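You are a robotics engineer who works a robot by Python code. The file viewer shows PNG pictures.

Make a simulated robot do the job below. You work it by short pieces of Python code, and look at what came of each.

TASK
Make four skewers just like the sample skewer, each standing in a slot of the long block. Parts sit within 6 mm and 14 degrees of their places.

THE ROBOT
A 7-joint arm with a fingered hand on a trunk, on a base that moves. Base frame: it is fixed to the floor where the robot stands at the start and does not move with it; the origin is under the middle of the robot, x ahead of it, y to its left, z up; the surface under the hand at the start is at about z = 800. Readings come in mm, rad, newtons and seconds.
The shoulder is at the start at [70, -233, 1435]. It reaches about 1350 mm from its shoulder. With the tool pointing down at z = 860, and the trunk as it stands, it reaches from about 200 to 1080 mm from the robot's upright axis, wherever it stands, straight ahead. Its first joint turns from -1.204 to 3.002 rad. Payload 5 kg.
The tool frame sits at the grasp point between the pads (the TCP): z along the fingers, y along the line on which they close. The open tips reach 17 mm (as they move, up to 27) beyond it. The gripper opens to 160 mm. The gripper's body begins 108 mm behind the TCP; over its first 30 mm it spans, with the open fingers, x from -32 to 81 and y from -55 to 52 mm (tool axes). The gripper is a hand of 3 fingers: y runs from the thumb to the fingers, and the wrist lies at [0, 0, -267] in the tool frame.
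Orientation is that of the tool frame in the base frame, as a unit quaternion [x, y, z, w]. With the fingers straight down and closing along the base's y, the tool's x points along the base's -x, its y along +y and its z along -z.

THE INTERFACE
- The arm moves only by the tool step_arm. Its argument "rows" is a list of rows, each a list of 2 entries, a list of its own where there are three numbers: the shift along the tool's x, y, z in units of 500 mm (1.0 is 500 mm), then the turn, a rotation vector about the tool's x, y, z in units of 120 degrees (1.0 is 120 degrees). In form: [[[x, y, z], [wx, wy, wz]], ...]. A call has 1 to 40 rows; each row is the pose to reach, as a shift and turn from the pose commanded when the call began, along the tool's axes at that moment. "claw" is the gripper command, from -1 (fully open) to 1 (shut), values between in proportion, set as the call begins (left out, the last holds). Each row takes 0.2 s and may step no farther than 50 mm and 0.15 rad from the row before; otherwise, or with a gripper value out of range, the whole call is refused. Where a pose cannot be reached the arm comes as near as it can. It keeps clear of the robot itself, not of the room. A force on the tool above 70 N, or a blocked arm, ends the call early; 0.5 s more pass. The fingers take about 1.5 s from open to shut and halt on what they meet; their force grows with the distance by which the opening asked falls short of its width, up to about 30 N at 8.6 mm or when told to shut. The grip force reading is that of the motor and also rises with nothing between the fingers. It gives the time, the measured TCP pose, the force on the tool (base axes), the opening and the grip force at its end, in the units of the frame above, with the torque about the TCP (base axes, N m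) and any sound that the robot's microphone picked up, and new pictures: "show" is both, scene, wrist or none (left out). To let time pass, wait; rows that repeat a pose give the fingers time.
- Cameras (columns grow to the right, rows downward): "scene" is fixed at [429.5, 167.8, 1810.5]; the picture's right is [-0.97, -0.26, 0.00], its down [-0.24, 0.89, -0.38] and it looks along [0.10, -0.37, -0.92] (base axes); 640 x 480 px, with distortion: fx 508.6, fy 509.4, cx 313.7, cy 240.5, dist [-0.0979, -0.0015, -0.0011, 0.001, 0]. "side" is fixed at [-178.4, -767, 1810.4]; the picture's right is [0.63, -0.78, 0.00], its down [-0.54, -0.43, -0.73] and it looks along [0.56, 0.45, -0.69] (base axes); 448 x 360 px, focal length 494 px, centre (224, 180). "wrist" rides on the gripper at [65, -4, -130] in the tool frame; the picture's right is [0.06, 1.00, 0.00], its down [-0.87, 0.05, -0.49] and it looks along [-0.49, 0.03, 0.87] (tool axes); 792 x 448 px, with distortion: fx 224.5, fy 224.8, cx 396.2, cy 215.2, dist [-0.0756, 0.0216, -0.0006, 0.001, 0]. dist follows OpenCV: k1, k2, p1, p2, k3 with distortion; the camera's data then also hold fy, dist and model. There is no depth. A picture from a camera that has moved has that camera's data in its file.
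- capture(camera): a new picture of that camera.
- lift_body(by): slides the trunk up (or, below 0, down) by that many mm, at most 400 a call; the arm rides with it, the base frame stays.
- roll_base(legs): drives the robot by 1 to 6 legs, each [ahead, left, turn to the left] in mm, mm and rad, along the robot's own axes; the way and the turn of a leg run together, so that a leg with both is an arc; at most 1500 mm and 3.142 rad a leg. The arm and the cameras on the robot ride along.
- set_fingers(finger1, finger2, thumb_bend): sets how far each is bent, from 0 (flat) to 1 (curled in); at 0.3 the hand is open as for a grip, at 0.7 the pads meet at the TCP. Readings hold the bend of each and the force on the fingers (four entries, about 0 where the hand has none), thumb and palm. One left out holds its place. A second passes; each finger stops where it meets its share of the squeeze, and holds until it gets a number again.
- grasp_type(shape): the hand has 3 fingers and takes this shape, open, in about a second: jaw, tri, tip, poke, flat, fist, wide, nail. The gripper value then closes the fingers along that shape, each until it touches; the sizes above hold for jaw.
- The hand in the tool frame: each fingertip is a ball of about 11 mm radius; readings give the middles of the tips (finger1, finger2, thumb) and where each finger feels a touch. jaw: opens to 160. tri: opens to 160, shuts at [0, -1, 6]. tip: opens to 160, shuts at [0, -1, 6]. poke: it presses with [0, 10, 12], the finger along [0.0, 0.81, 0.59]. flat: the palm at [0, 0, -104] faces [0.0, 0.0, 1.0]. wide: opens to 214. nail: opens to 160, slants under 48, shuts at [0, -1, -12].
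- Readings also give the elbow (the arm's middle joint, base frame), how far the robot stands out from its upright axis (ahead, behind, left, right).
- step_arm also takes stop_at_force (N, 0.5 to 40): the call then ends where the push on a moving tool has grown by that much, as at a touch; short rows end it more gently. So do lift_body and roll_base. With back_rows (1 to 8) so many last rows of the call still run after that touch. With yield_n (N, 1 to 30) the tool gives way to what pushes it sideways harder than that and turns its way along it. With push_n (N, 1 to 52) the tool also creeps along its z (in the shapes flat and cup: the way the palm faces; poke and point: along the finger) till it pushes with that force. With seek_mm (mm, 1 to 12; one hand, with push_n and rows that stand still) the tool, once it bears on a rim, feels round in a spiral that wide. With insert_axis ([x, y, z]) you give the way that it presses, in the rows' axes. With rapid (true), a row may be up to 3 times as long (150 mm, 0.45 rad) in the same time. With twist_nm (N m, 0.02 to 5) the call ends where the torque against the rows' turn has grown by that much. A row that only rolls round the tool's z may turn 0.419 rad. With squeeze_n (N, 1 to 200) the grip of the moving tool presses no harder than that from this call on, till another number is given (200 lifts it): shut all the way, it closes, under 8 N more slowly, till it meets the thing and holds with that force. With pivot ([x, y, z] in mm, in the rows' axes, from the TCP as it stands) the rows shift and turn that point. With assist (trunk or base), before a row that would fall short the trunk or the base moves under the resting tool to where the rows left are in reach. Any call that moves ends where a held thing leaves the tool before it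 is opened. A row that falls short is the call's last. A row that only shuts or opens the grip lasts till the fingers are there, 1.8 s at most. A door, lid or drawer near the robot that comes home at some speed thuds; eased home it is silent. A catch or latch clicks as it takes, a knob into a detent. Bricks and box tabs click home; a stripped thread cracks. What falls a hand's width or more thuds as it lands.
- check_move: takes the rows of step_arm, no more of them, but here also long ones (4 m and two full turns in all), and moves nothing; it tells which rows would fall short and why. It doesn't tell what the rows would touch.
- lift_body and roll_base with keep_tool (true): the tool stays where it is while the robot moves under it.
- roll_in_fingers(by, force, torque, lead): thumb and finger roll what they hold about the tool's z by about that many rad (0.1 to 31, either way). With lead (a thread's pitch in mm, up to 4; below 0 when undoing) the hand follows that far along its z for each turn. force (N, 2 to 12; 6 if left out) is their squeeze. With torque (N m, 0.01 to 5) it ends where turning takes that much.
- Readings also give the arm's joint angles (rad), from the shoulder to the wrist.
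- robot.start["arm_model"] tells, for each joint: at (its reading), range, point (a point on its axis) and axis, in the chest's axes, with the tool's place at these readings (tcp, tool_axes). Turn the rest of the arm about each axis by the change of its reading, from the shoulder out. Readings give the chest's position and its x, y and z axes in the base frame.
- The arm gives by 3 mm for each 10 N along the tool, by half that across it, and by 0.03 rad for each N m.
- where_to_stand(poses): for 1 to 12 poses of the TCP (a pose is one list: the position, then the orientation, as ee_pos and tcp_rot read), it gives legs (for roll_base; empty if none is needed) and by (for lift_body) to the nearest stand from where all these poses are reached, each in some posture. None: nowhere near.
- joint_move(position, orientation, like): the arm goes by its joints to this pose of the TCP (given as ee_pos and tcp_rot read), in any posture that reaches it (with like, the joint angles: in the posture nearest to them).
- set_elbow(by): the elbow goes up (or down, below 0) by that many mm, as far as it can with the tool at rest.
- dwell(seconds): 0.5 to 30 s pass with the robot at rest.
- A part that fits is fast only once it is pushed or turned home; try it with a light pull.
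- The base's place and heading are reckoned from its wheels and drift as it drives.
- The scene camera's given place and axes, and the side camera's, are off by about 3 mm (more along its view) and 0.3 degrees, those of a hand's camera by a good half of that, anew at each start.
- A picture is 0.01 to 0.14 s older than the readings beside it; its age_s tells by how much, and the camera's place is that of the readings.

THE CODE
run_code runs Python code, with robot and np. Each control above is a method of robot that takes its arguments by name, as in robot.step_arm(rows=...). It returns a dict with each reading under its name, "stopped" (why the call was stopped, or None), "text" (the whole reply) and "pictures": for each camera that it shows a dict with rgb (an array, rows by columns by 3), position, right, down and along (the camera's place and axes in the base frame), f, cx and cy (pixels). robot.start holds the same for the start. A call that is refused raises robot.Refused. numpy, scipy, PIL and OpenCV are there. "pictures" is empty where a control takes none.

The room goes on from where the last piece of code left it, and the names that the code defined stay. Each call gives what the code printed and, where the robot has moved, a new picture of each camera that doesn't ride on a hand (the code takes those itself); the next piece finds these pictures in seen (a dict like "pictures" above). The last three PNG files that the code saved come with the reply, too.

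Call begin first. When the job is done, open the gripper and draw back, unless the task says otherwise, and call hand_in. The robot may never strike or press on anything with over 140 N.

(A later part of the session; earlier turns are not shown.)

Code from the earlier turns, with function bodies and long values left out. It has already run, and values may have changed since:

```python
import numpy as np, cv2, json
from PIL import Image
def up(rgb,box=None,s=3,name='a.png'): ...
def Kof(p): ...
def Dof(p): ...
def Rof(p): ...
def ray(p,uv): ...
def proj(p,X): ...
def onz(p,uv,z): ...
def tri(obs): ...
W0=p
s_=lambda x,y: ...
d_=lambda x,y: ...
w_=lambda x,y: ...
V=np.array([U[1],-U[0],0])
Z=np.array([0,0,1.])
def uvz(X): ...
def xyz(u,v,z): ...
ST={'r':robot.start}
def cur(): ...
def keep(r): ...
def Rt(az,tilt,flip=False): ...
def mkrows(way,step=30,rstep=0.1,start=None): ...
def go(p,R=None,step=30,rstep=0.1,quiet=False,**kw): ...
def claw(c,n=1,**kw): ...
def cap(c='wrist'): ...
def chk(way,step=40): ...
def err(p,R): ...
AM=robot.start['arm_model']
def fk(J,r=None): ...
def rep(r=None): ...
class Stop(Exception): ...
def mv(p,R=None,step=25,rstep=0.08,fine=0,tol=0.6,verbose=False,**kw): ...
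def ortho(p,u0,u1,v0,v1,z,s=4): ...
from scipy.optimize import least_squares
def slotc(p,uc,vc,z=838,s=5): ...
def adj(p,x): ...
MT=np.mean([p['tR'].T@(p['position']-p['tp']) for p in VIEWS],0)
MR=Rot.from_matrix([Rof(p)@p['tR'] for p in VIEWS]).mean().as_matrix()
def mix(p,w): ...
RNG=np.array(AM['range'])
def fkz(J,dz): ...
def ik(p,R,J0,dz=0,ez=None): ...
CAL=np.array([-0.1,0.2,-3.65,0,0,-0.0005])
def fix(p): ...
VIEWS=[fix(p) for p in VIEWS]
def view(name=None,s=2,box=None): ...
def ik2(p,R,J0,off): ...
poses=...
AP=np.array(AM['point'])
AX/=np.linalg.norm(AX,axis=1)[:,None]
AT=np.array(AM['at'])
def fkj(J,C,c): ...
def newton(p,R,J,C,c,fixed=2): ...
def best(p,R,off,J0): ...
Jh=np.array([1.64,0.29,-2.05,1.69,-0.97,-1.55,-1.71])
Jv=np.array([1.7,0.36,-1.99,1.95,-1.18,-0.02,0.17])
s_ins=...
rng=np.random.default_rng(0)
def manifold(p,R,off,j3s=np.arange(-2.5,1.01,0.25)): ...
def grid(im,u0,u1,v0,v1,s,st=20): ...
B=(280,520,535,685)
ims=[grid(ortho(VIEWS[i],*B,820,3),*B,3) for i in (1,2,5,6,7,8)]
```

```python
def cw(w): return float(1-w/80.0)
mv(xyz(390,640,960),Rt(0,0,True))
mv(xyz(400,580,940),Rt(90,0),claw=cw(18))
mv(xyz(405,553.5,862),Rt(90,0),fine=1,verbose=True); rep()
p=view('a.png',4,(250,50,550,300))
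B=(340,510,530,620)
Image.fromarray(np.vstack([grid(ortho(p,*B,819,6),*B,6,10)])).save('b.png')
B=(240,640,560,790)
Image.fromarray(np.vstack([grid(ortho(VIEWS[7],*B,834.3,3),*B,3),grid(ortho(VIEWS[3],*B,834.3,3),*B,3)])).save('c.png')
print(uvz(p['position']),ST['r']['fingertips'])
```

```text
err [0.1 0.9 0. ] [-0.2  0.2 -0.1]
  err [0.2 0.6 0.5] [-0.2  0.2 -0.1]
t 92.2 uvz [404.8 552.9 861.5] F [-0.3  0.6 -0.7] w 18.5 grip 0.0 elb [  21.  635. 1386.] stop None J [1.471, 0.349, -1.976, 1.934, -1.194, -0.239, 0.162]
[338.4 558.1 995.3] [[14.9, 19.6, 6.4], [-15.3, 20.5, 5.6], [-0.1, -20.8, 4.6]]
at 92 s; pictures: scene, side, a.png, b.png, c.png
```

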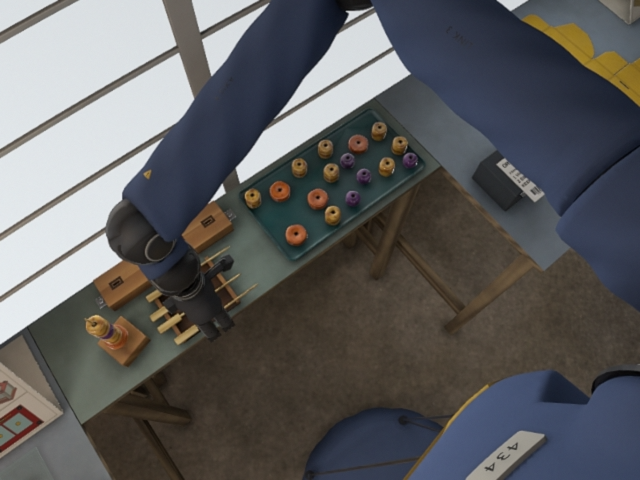

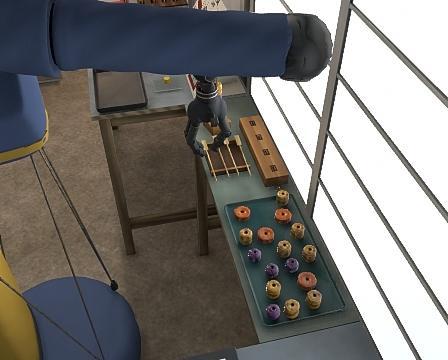

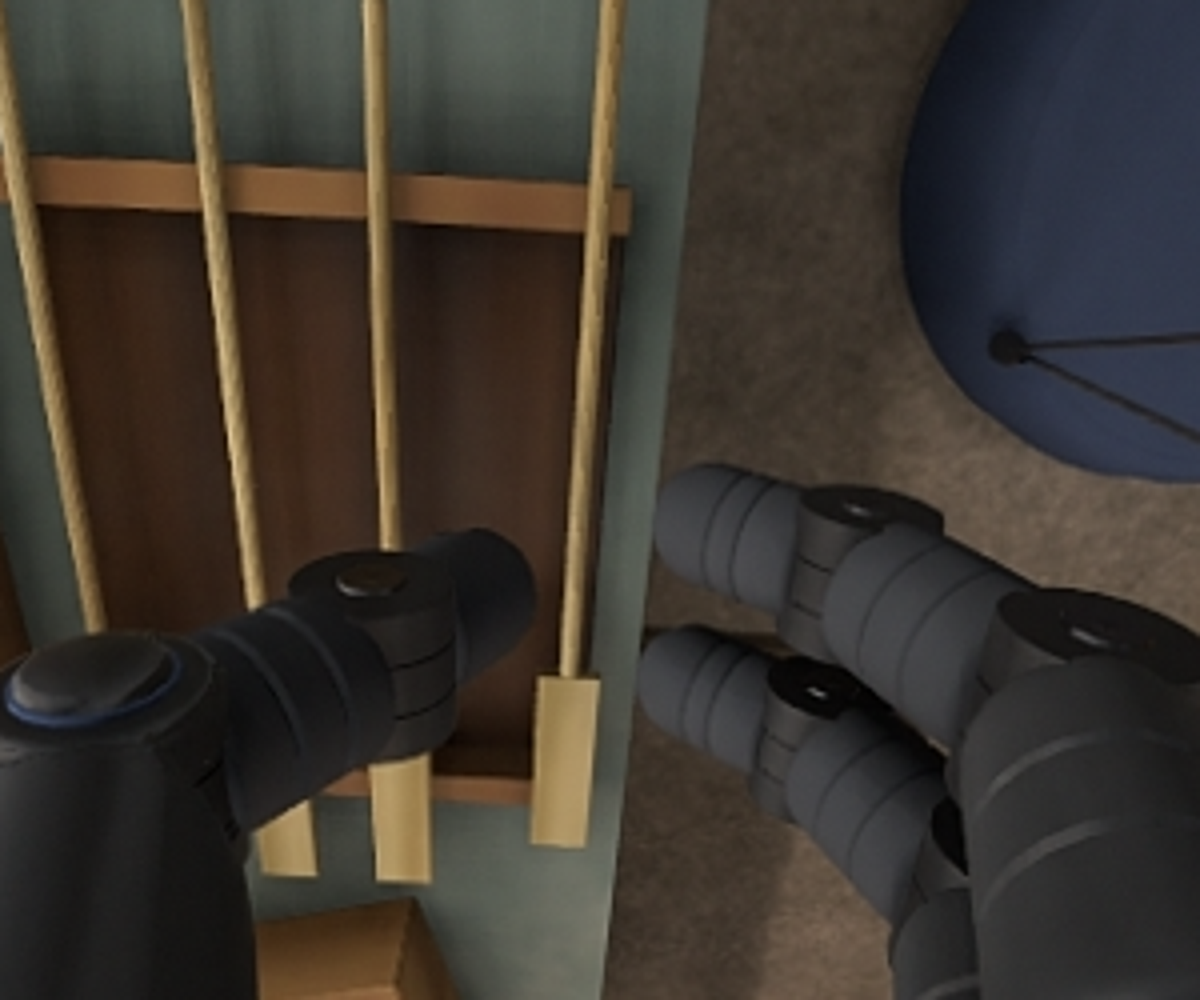

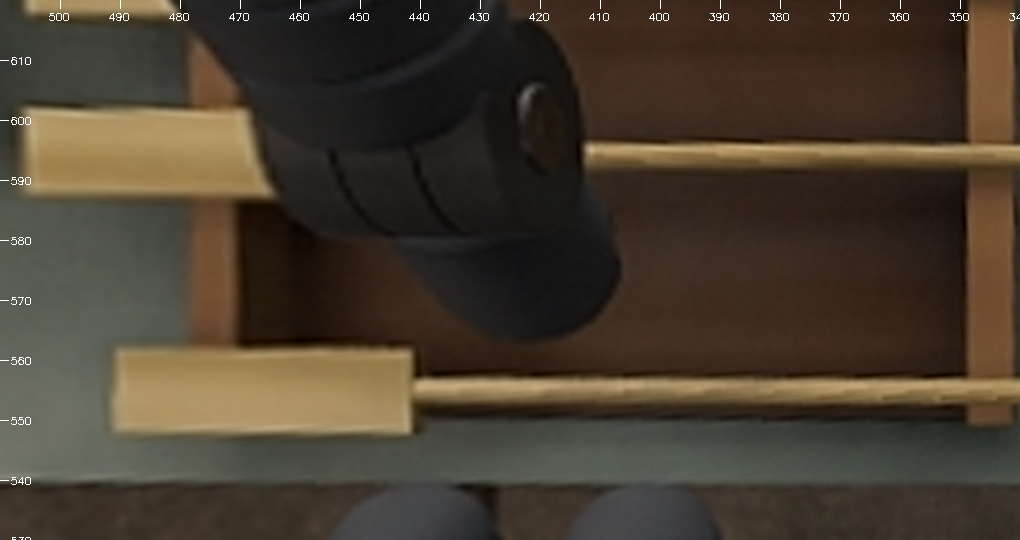

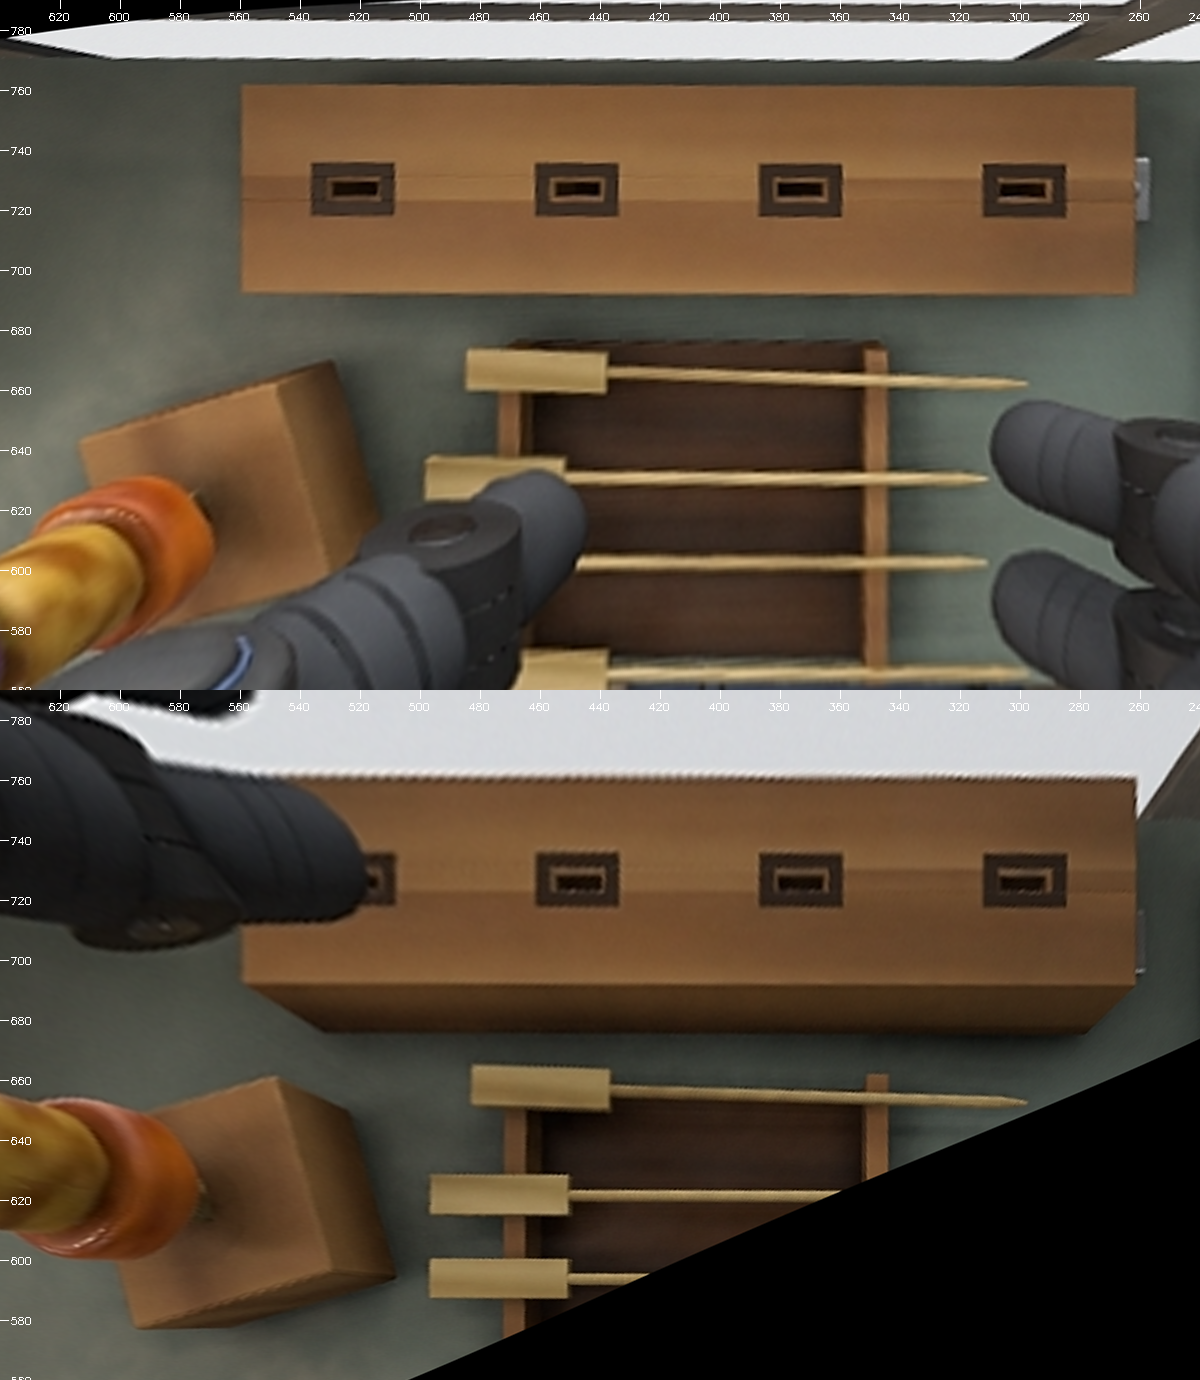

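```python
def T2W(x,p=None):
    q,Q=cur() if p is None else (p['tp'],p['tR']); return q+np.array(x)@Q.T
CT=dict(position=MT.copy(),right=MR[0],down=MR[1],along=MR[2],f=224.5,fy=224.8,cx=396.2,cy=215.2,dist=Dof(W0)); CT=adj(CT,CAL)  # camera in tool frame
def zoom(p,box,s,name=None,circ=(),pts=()):
    im=np.array(Image.fromarray(p['rgb']).crop(box).resize(((box[2]-box[0])*s,(box[3]-box[1])*s),Image.BICUBIC))
    f=lambda q:(int(round((q[0]+.5-box[0])*s-.5)),int(round((q[1]+.5-box[1])*s-.5)))
    for q,r in circ: cv2.circle(im,f(q),int(r*s),(0,255,0),1)
    for q in pts: cv2.drawMarker(im,f(q),(255,0,0),cv2.MARKER_CROSS,9,1)
    if name: Image.fromarray(im).save(name)
    return im
def tipc(p): return [(proj(CT,t),11*224.5/np.linalg.norm(t-CT['position'])) for t in p['tips']]
r=mv(xyz(406,554.2,821.5),Rt(90,0),step=8,stop_at_force=5); rep()
p=view(); a=zoom(p,(300,100,500,280),4,circ=tipc(p))
r=claw(1.0,3,squeeze_n=15); rep(); print(r['fingertips'],r['finger forces'])
p=view(); b=zoom(p,(300,100,500,280),4,circ=tipc(p))
Image.fromarray(np.hstack([a,b])).save('a.png')
```

```text
t 94.3 uvz [405.4 555.4 822.6] F [-0.   0.3  1.9] w 18.6 grip 0.0 elb [  27.  628. 1358.] stop None J [1.421, 0.34, -1.997, 1.883, -1.161, -0.29, 0.127]
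t 95.8 uvz [406.3 556.2 821.9] F [ 0.5  0.1 -0.7] w 0.0 grip 15.1 elb [  29.  632. 1357.] stop None J [1.419, 0.34, -1.997, 1.881, -1.159, -0.288, 0.127]
[[15.2, 5.7, 3.9], [-14.6, 5.7, 5.2], [-0.1, -5.6, 2.2]] [0.0, 0.1, 0.0, 0.1, 0.0, 0.0]
at 96 s; pictures: scene, side, a.png
```

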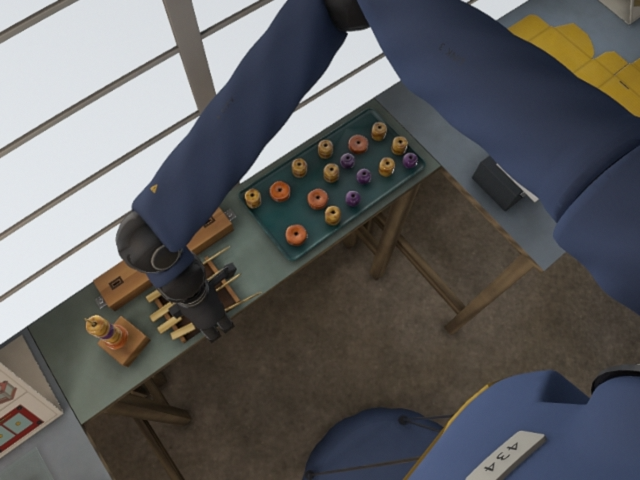

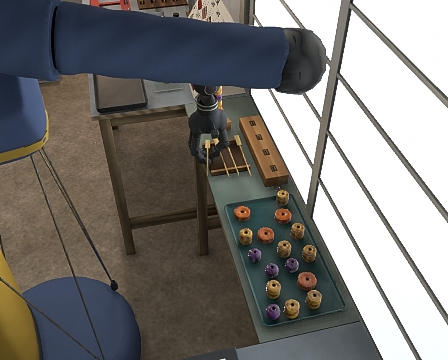

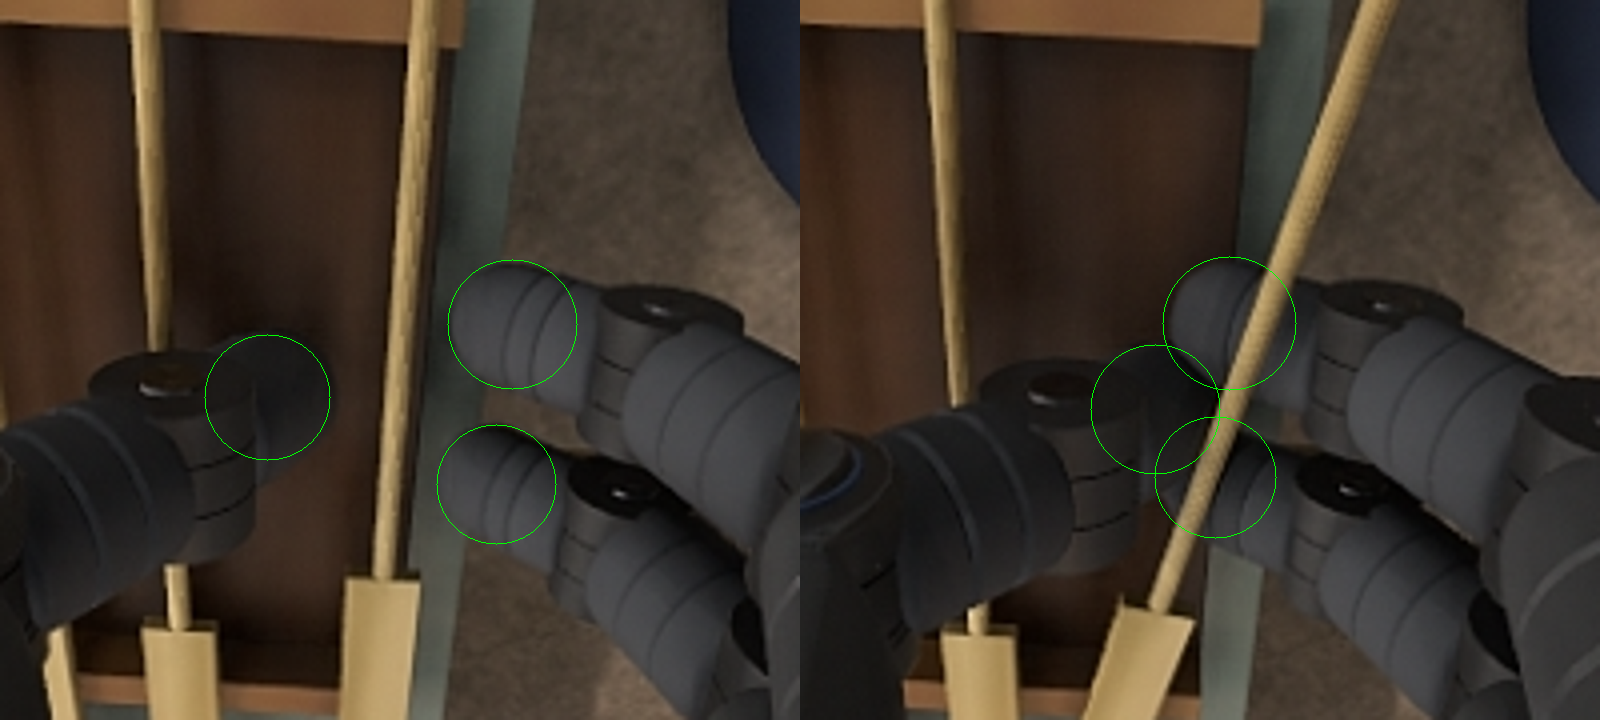

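```python
p=view(); zoom(p,(280,0,520,330),4,'a.png')
a=zoom(seen['scene'],(150,260,280,360),6); b=zoom(seen['side'],(185,120,260,195),8)
Image.fromarray(np.hstack([a,b])).save('b.png')
```

```text
at 96 s; pictures: a.png, b.png
```

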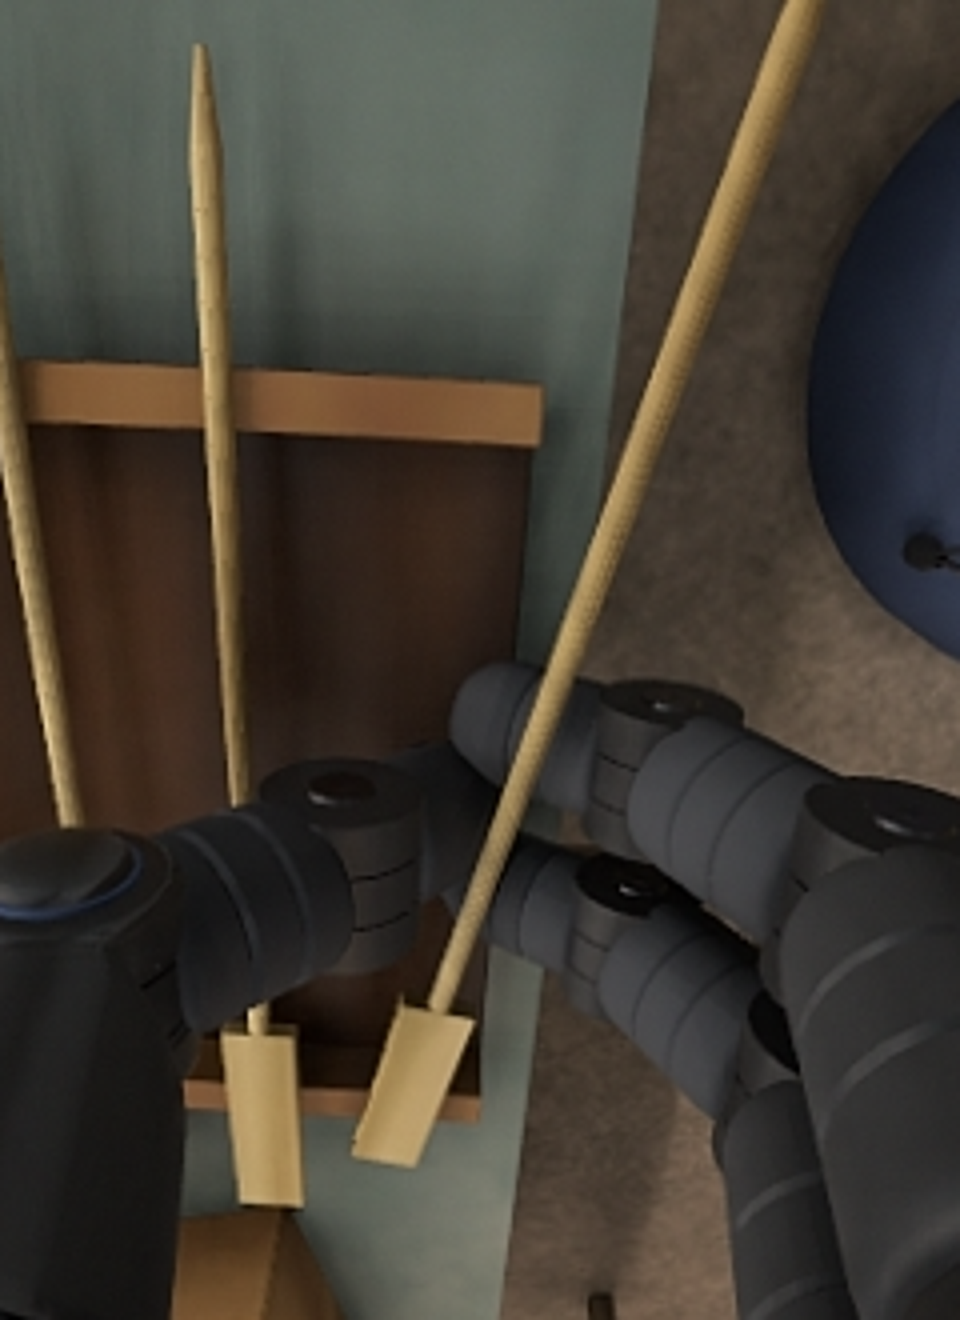

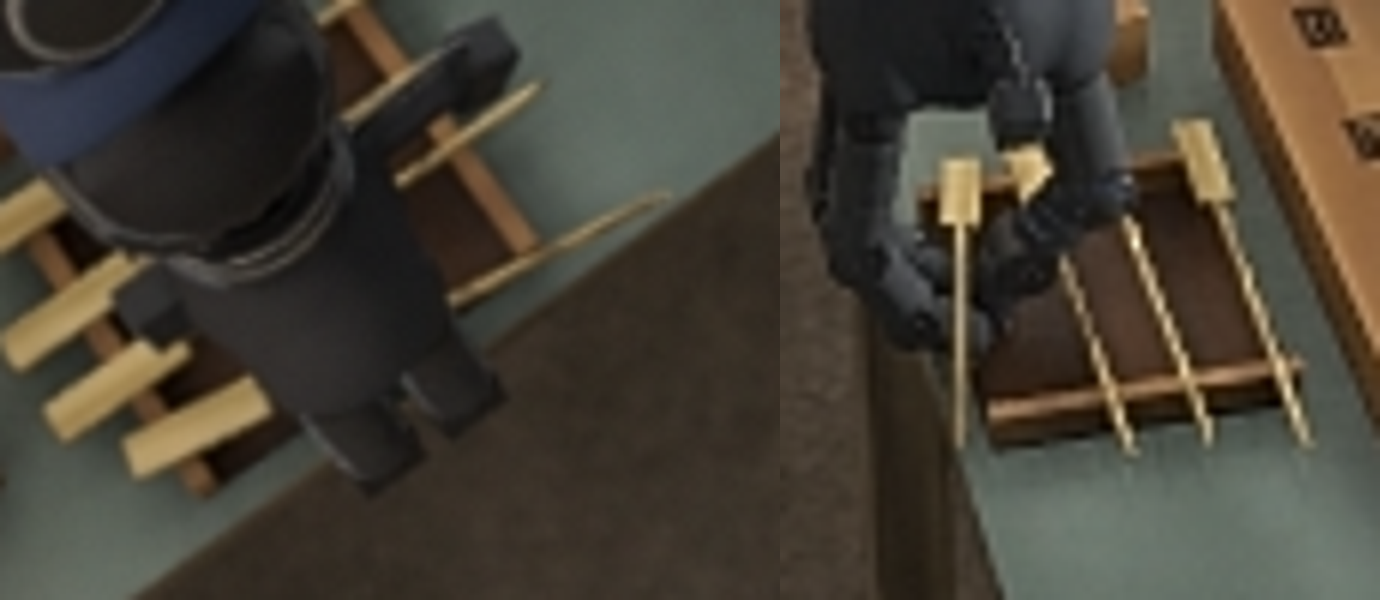

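```python
z_=lambda box,s:(lambda x,y:np.array([box[0]+(x+.5)/s-.5,box[1]+(y+.5)/s-.5]))
f=z_((280,0),4)
e=f(383.5,1162);sh=f(437,1010);far=f(800,5)
def res(x):
    E=xyz(x[0],x[1],x[2]); d=xyz(-np.cos(x[3])*np.cos(x[4]),np.sin(x[3])*np.cos(x[4]),np.sin(x[4]))
    return np.r_[proj(p,E)-e,proj(p,E+50*d)-sh,proj(p,E+x[5]*d)-far,(x[2]+15*np.sin(x[4])-819.5)/0.5]
s=least_squares(res,[490,560,818,-.1,.2,170]); x=s.x; print(x[:3],np.degrees(x[3:5]),x[5],s.fun)
E=xyz(*x[:3]); d=xyz(-np.cos(x[3])*np.cos(x[4]),np.sin(x[3])*np.cos(x[4]),np.sin(x[4]))
q,Q=cur()
for L in [0,15,50,70,85,100,148,200]: print(L,uvz(E+L*d),Q.T@(E+L*d-q))
```

```text
[493.2 569.5 817.4] [-12.1   7.9] 193.27565179945339 [-0.2 -0.1  0.2  0.1 -0.  -0.   0. ]
0 [493.2 569.5 817.4] [-86.9 -12.7   4.1]
15 [478.6 566.4 819.5] [-72.4  -9.7   2.1]
50 [444.7 559.1 824.3] [-38.4  -2.6  -2.6]
70 [425.4 554.9 827.1] [-19.    1.4  -5.3]
85 [410.9 551.8 829.1] [-4.5  4.4 -7.3]
100 [396.3 548.7 831.2] [10.1  7.4 -9.3]
148 [349.8 538.7 837.8] [ 56.7  17.1 -15.7]
200 [299.5 527.9 844.9] [107.1  27.5 -22.7]
at 96 s; pictures: none, as the robot has not moved
```

```python
q,Q=cur()
mv(q+11*V,Rt(90,0),step=1.5); rep()
p=view(); a=zoom(p,(280,0,520,330),3)
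Image.fromarray(a).save('a.png')
```

```text
t 97.7 uvz [404.2 565.3 821.1] F [ 0.3  0.2 -0.4] w 0.0 grip 14.9 elb [  25.  630. 1358.] stop None J [1.422, 0.346, -1.993, 1.864, -1.155, -0.276, 0.096]
at 98 s; pictures: scene, side, a.png
```

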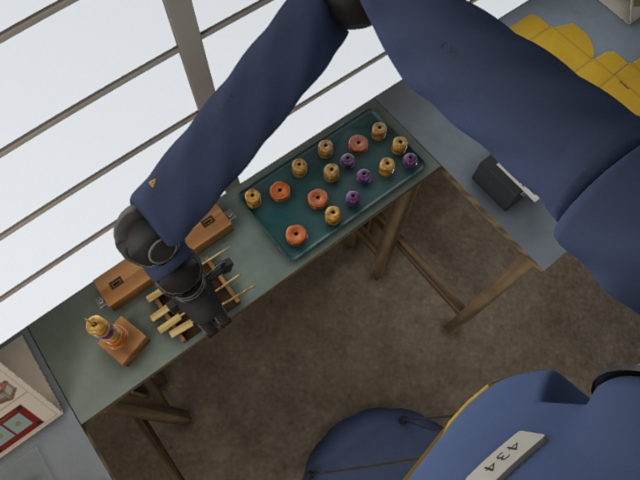

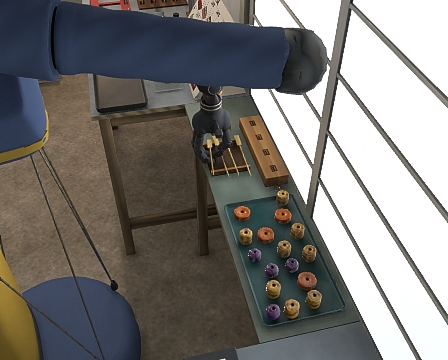

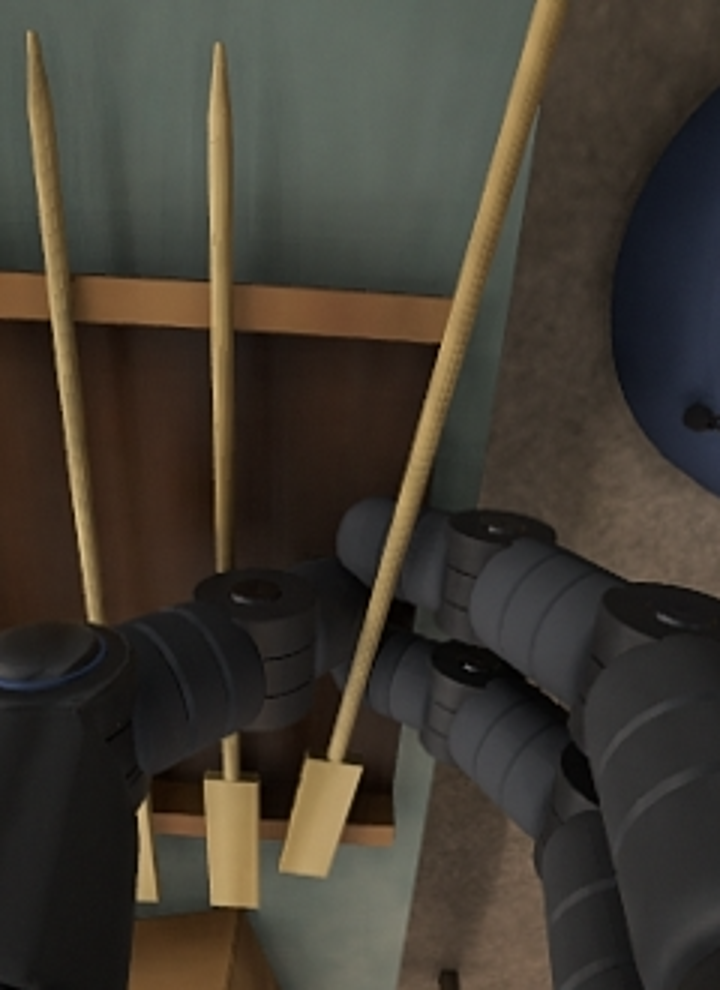

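```python
q,Q=cur()
mv(q+3*V,Rt(90,0),step=1.5); rep()
p=view(); a=zoom(p,(280,0,520,330),3)
r=claw(cw(6),4); rep(); print(r['fingertips'],r['finger forces'])
p=view(); b=zoom(p,(280,0,520,330),3)
Image.fromarray(np.hstack([a,b])).save('a.png')
```

```text
t 98.5 uvz [405.9 568.1 821.6] F [ 0.2  0.5 -0.1] w 0.0 grip 14.6 elb [  19.  630. 1357.] stop None J [1.421, 0.351, -1.99, 1.857, -1.148, -0.265, 0.082]
t 99.9 uvz [404.2 568.2 821.9] F [ 0.4 -0.7  3.3] w 7.2 grip 0.2 elb [  20.  633. 1362.] stop None J [1.422, 0.353, -1.99, 1.857, -1.15, -0.265, 0.084]
[[14.5, 13.0, 5.5], [-15.5, 12.8, 6.0], [-0.4, -14.8, 4.2]] [0.2, 0.0, 0.1, 0.0, 3.1, 0.0]
at 100 s; pictures: scene, side, a.png
```

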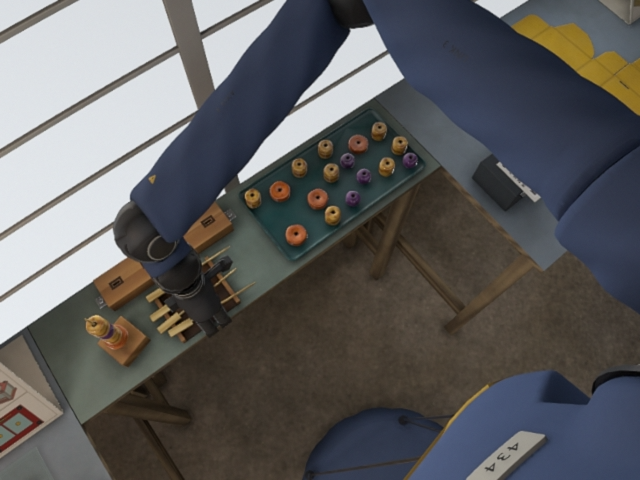

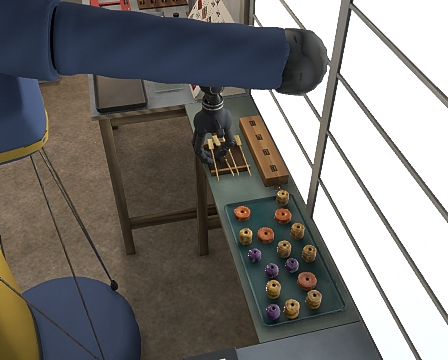

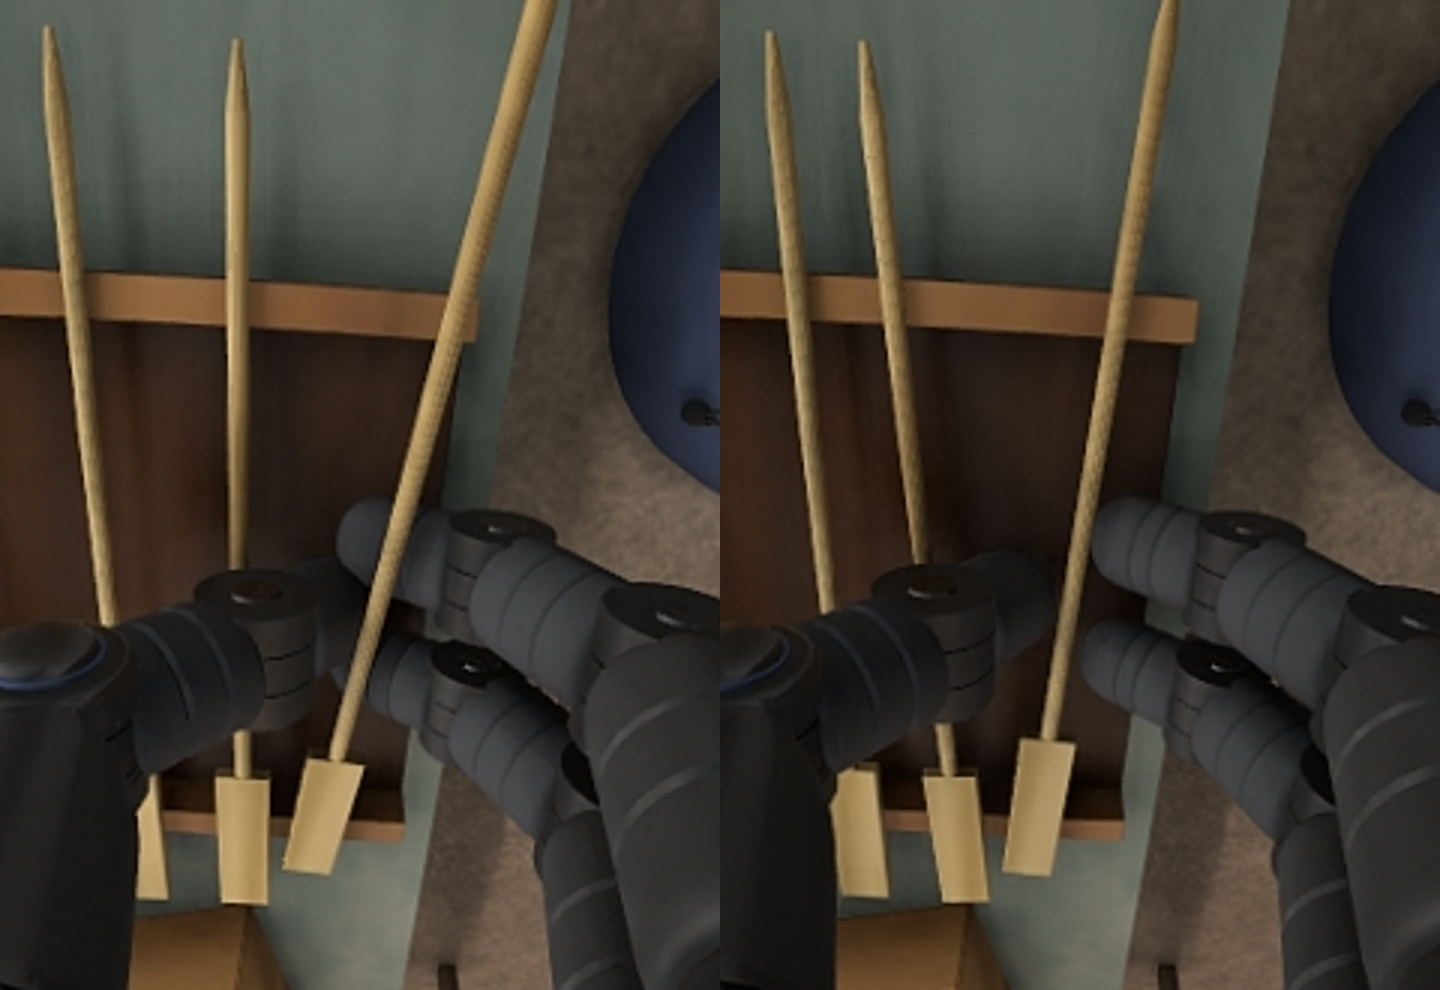

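```python
pA=VIEWS[-1]
q,Q=cur()
mv(q+4.5*Z,Rt(90,0),step=1.5); rep(); print(ST['r']['finger forces'],ST['r']['fingertips'])
p=view()
B=(285,520,545,680)
ims=[grid(ortho(pp,*B,819,4),*B,4,10) for pp in (VIEWS[7],p)]
Image.fromarray(np.vstack(ims)).save('a.png'); print(uvz(p['position']))
```

```text
t 101.1 uvz [403.9 569.5 826.9] F [-0.7  0.3 -0.3] w 6.9 grip 0.0 elb [  25.  631. 1362.] stop None J [1.428, 0.349, -1.988, 1.866, -1.161, -0.267, 0.094]
[0.0, 0.0, 0.0, 0.1, 0.1, 0.0] [[15.0, 14.9, 6.5], [-15.5, 12.8, 6.0], [0.0, -16.0, 5.6]]
[337.6 573.4 960.2]
at 101 s; pictures: scene, side, a.png
```

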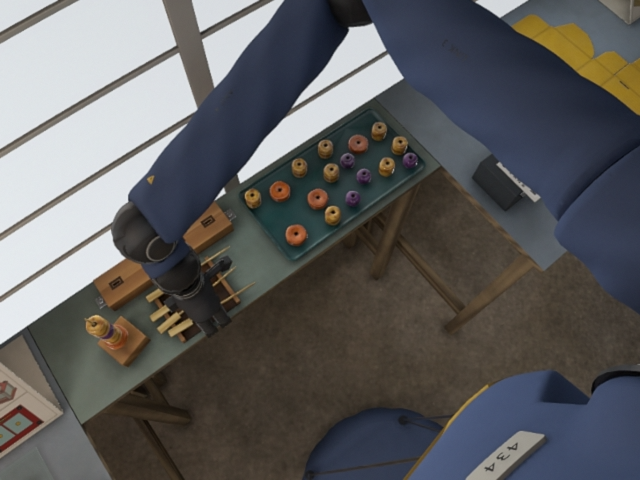

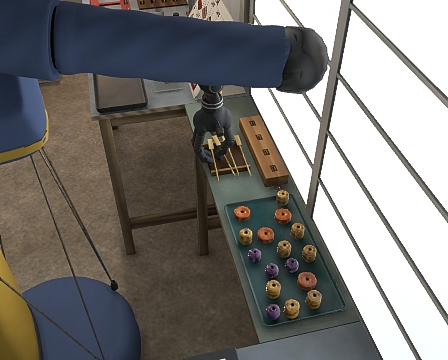

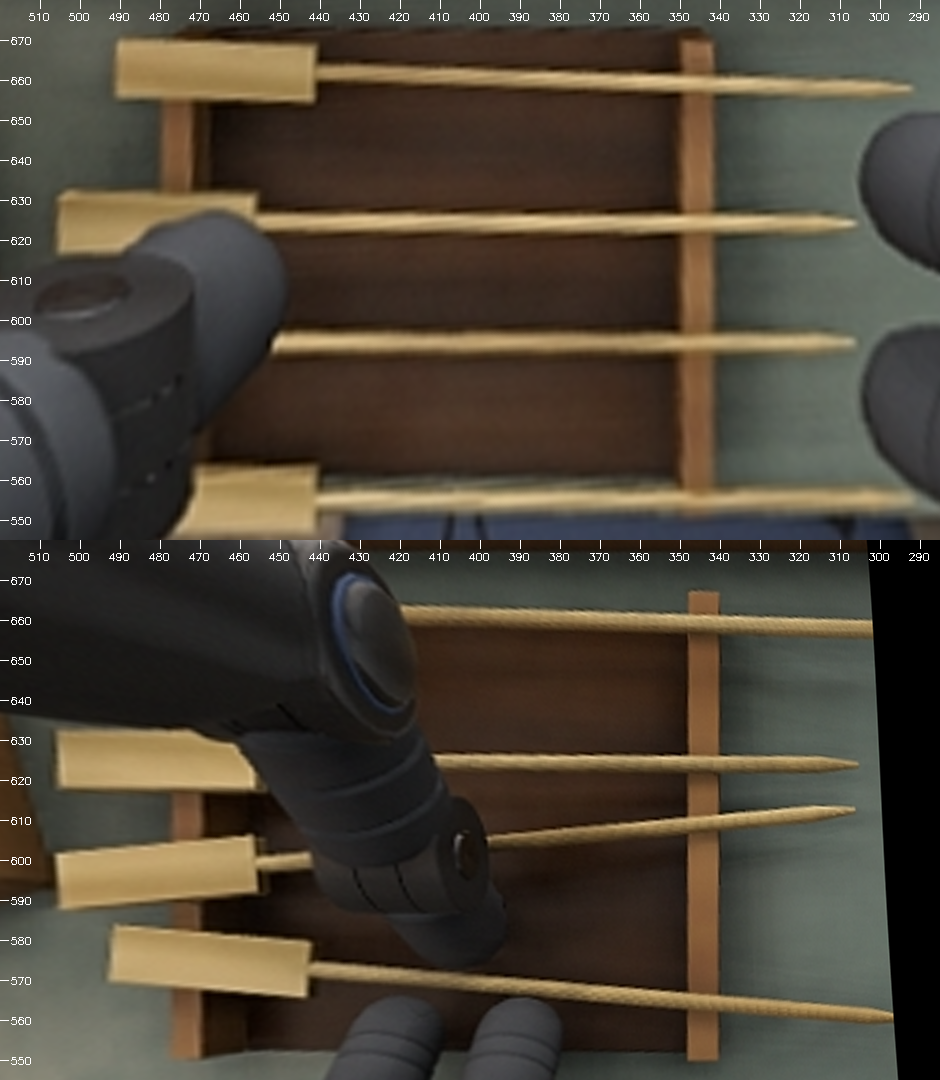

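```python
mv(xyz(406,569,825),Rt(85.3,0),step=2,fine=1,verbose=True); rep()
p=view(); a=zoom(p,(300,100,500,280),4,circ=tipc(p))
r=claw(1.0,3,squeeze_n=5); rep(); print(r['fingertips'],r['finger forces'])
p=view(); b=zoom(p,(300,100,500,280),4,circ=tipc(p))
Image.fromarray(np.hstack([a,b])).save('a.png'); print(r['text'])
```

```text
err [-0.4 -0.1 -0.5] [-0.1  0.1 -0.2]
  err [-0.9  0.2  1.3] [-0.2  0.1  0.3]
t 102.3 uvz [406.9 568.8 823.7] F [-0.7 -0.7  0.2] w 6.2 grip 0.0 elb [  23.  629. 1361.] stop None J [1.424, 0.346, -1.984, 1.857, -1.162, -0.26, 0.182]
t 103.5 uvz [406.9 568.6 823.9] F [-0.4 -0.2  0.4] w 0.0 grip 5.0 elb [  23.  629. 1361.] stop None J [1.424, 0.346, -1.984, 1.857, -1.162, -0.26, 0.182]
[[14.4, 11.1, 7.9], [-14.6, 9.8, 7.1], [0.4, -12.1, 5.5]] [2.6, 2.6, 0.1, 0.0, 5.4, 0.0]
time_s: 103.5
ee_pos: [698.9, -19.1, 823.9]
tcp_rot: [-0.405, 0.914, 0.002, -0.001]
ft_force: [-0.4, -0.2, 0.4]
mean force: [-0.1, 0.06, 0.48]
wrist_torque: [0.01, 0.0, -0.01]
width: 0.0
finger_force: 5.0
shape: jaw
bend: [0.7, 0.7, 0.7]
finger forces: [2.6, 2.6, 0.1, 0.0, 5.4, 0.0]
fingertips: [[14.4, 11.1, 7.9], [-14.6, 9.8, 7.1], [0.4, -12.1, 5.5]]
touch: [[15.0, 2.0, 5.5], [-15.1, 1.9, 5.2], [-0.4, -2.0, 3.7]]
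joint angles: [1.424, 0.346, -1.984, 1.857, -1.162, -0.26, 0.182]
elbow: [515.4, -362.0, 1360.9]
joints allow a turn about the tool's z of: [2.793, -3.316]
trunk travel left (down, up): [-842.0, 98.0]
robot x, y, heading: [156.6, 259.1, -0.474]
stands out: [698.0, 280.0, 280.0, 481.0]
chest position: [161.7, 255.0, 1450.9]
chest axes: [[0.8912, -0.4536, -0.0047], [0.4536, 0.8912, 0.0026], [0.003, -0.0044, 1.0]]
stops so far: 4
at 104 s; pictures: scene, side, a.png
```

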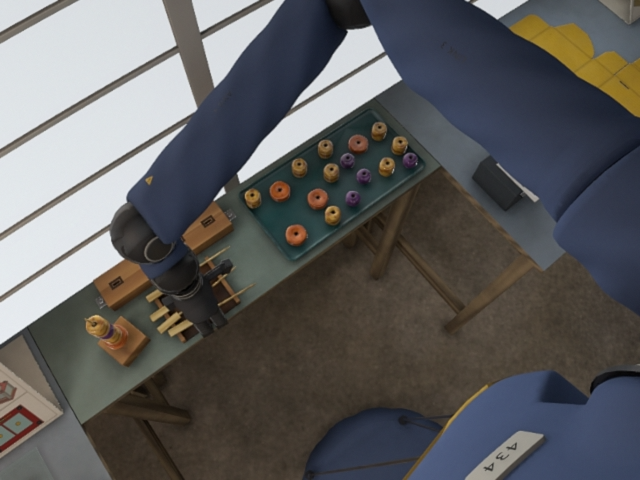

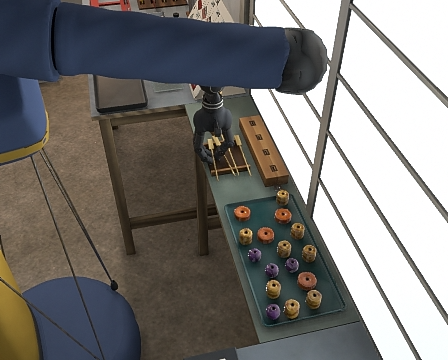

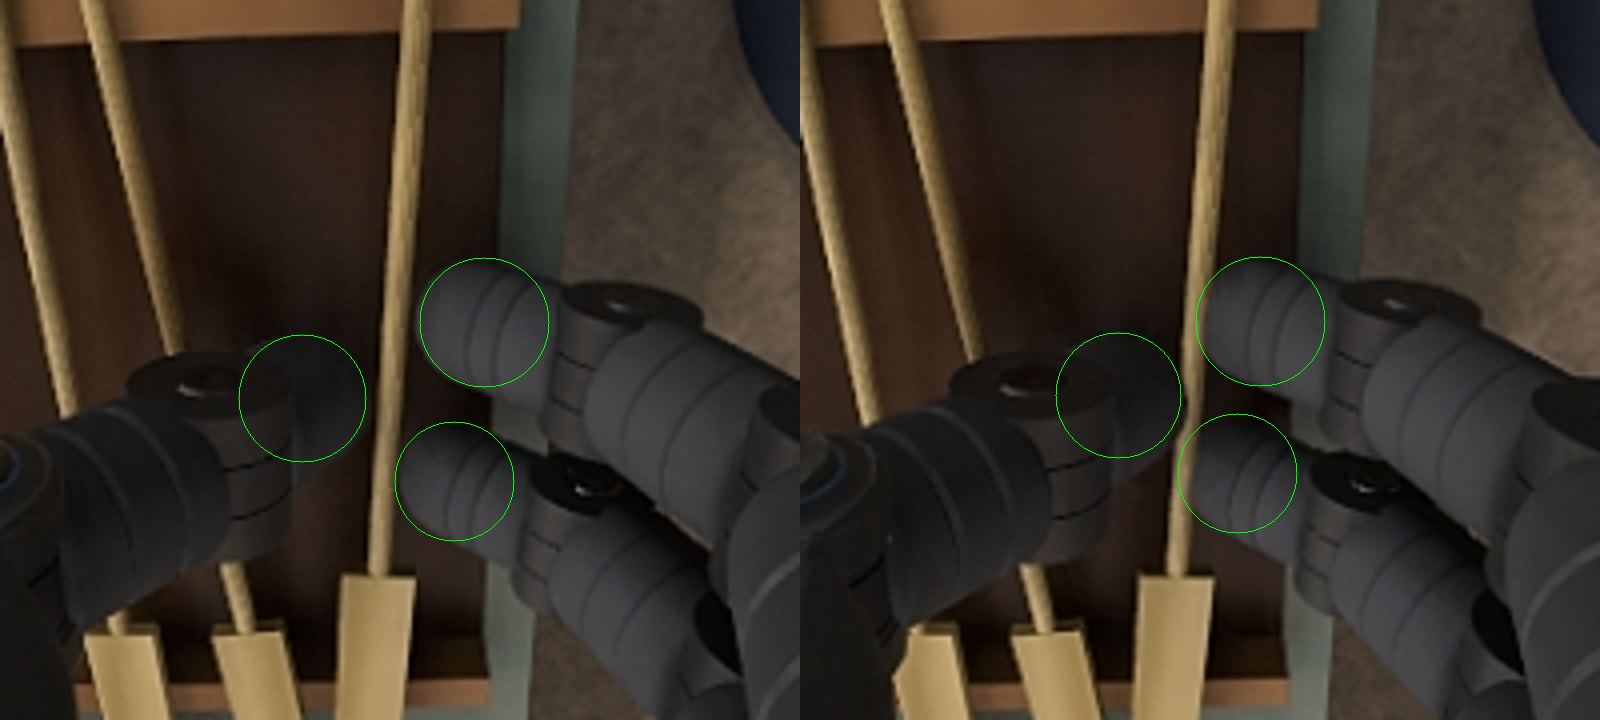

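```python
def hold():
    r=ST['r']; print('  t',r['time_s'],'ff',r['finger forces'],'tips',r['fingertips'],'touch',r.get('touch'))
for i in range(4):
    keep(robot.dwell(seconds=2)); hold()
q,Q=cur(); mv(q+8*Z,step=4); hold()
keep(robot.dwell(seconds=3)); hold()
p=view(); zoom(p,(280,0,520,330),3,'a.png')
```

```text
t 105.5 ff [2.5, 2.8, 0.0, 0.0, 5.4, 0.1] tips [[14.4, 11.1, 7.9], [-14.6, 9.8, 7.1], [0.4, -12.1, 5.5]] touch [[15.1, 1.8, 4.0], [-15.3, 2.6, 5.9], [-0.2, -1.5, 4.1]]
  t 107.5 ff [2.6, 2.7, 0.0, 0.0, 5.5, 0.0] tips [[14.4, 11.1, 7.9], [-14.6, 9.8, 7.1], [0.4, -12.1, 5.5]] touch [[14.8, 2.3, 5.0], [-15.0, 1.8, 4.6], [-0.3, -2.2, 3.5]]
  t 109.5 ff [2.6, 2.7, 0.0, 0.1, 5.5, 0.0] tips [[14.4, 11.1, 7.9], [-14.6, 9.8, 7.1], [0.4, -12.1, 5.5]] touch [[15.1, 2.1, 4.5], [-15.6, 1.9, 4.9], [0.6, -1.3, 4.3]]
  t 111.5 ff [2.8, 2.8, 0.0, 0.0, 5.3, 0.0] tips [[14.9, 9.3, 6.5], [-14.6, 10.0, 6.7], [0.4, -12.1, 5.5]] touch [[15.5, 0.7, 3.2], [-15.2, 0.6, 3.9], [0.4, -2.8, 4.3]]
  t 112.3 ff [2.4, 2.4, 0.1, 0.0, 4.7, 0.1] tips [[14.9, 9.3, 6.5], [-14.6, 10.0, 6.7], [0.4, -12.1, 5.5]] touch [[14.2, 1.6, 3.5], [-15.2, 0.6, 3.6], [-0.6, -2.0, 4.4]]
  t 115.3 ff [2.4, 2.4, 0.0, 0.1, 4.7, 0.0] tips [[14.9, 9.3, 6.5], [-14.6, 10.0, 6.7], [0.4, -12.1, 5.5]] touch [[14.7, 1.6, 4.2], [-15.2, 0.6, 4.6], [0.2, -1.9, 3.5]]
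at 115 s; pictures: scene, side, a.png
```

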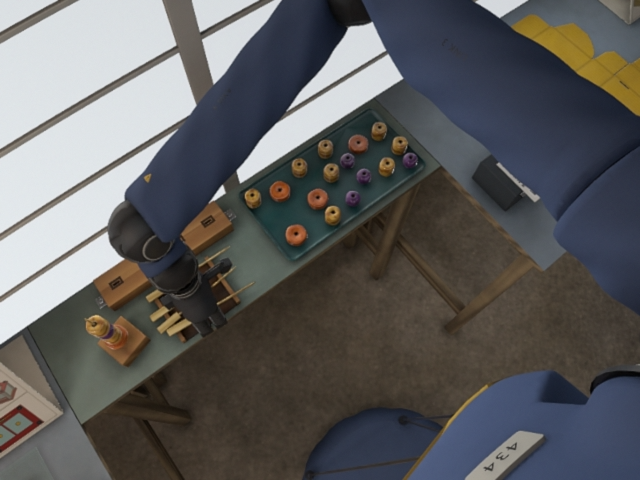

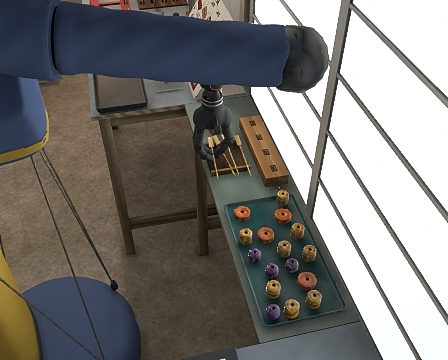

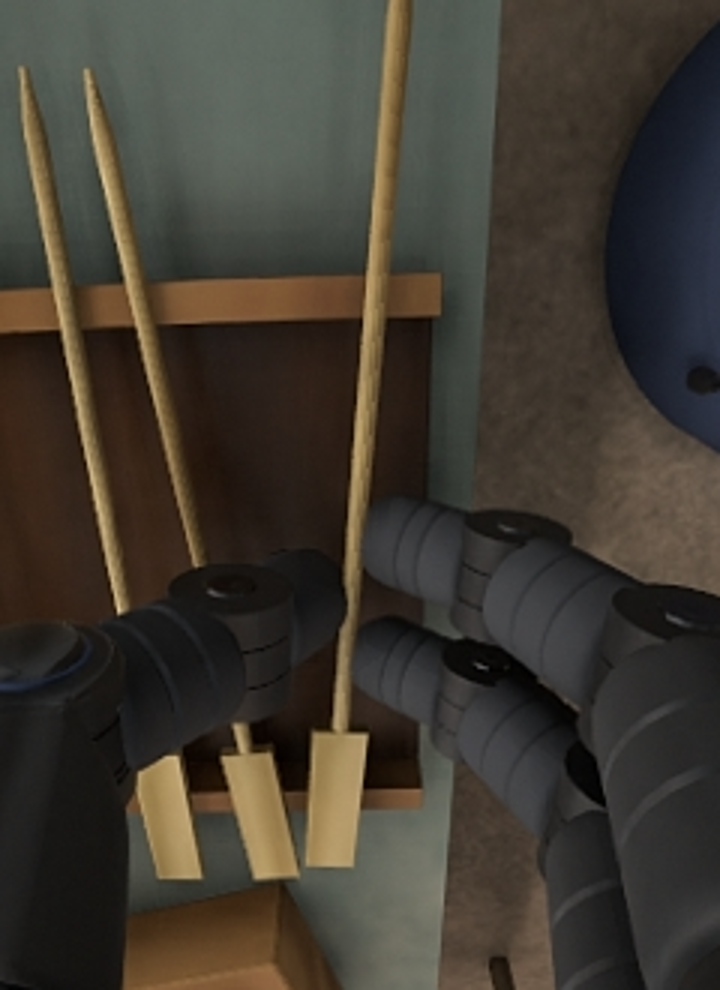

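```python
q,Q=cur(); mv(q-7.5*Z,step=3); rep()
claw(cw(7),3); 
q,Q=cur(); mv(q+2*Z,step=3); rep()
r=claw(1.0,3,squeeze_n=5); rep()
def touchavg(n=4):
    T=[];P=[]
    for i in range(n):
        r=keep(robot.dwell(seconds=0.5)); 
        if r.get('touch') is not None and len(r['touch'])==3 and all(t is not None and len(t)==3 for t in r['touch']): T.append(r['touch'])
        else: print(r.get('touch'))
    print('  ff',r['finger forces'],'tips',r['fingertips'],'touch',np.mean(T,0).round(1).tolist() if T else None)
touchavg()
p=view(); a=zoom(p,(280,0,520,330),3)
q,Q=cur(); mv(q+15*Z,step=5); touchavg(6)
p=view(); b=zoom(p,(280,0,520,330),3)
Image.fromarray(np.hstack([a,b])).save('a.png')
```

```text
t 116.3 uvz [407.3 569.  824.6] F [-0.7 -0.6 -0.1] w 0.0 grip 4.9 elb [  26.  628. 1358.] stop None J [1.424, 0.346, -1.981, 1.855, -1.166, -0.26, 0.182]
t 118.4 uvz [407.4 568.6 825.9] F [-0.  -1.2  0.1] w 5.5 grip 0.1 elb [  23.  633. 1359.] stop None J [1.426, 0.346, -1.979, 1.861, -1.168, -0.26, 0.185]
t 119.5 uvz [407.4 568.8 825.8] F [-0.8  0.2 -0.5] w 0.1 grip 5.1 elb [  23.  633. 1359.] stop None J [1.426, 0.346, -1.979, 1.861, -1.168, -0.26, 0.185]
  ff [2.9, 3.0, 0.0, 0.0, 5.9, 0.0] tips [[15.5, 10.3, 7.3], [-14.5, 10.0, 6.0], [0.1, -11.8, 4.7]] touch [[15.0, 1.9, 6.5], [-15.0, 2.1, 5.8], [-0.0, -2.0, 6.2]]
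  ff [3.0, 3.1, 0.1, 0.0, 6.4, 0.1] tips [[15.0, 10.5, 7.2], [-14.5, 10.0, 6.0], [0.0, -12.3, 6.1]] touch [[15.1, 1.7, 5.8], [-14.9, 1.7, 6.1], [-0.0, -2.2, 6.2]]
at 125 s; pictures: scene, side, a.png
```

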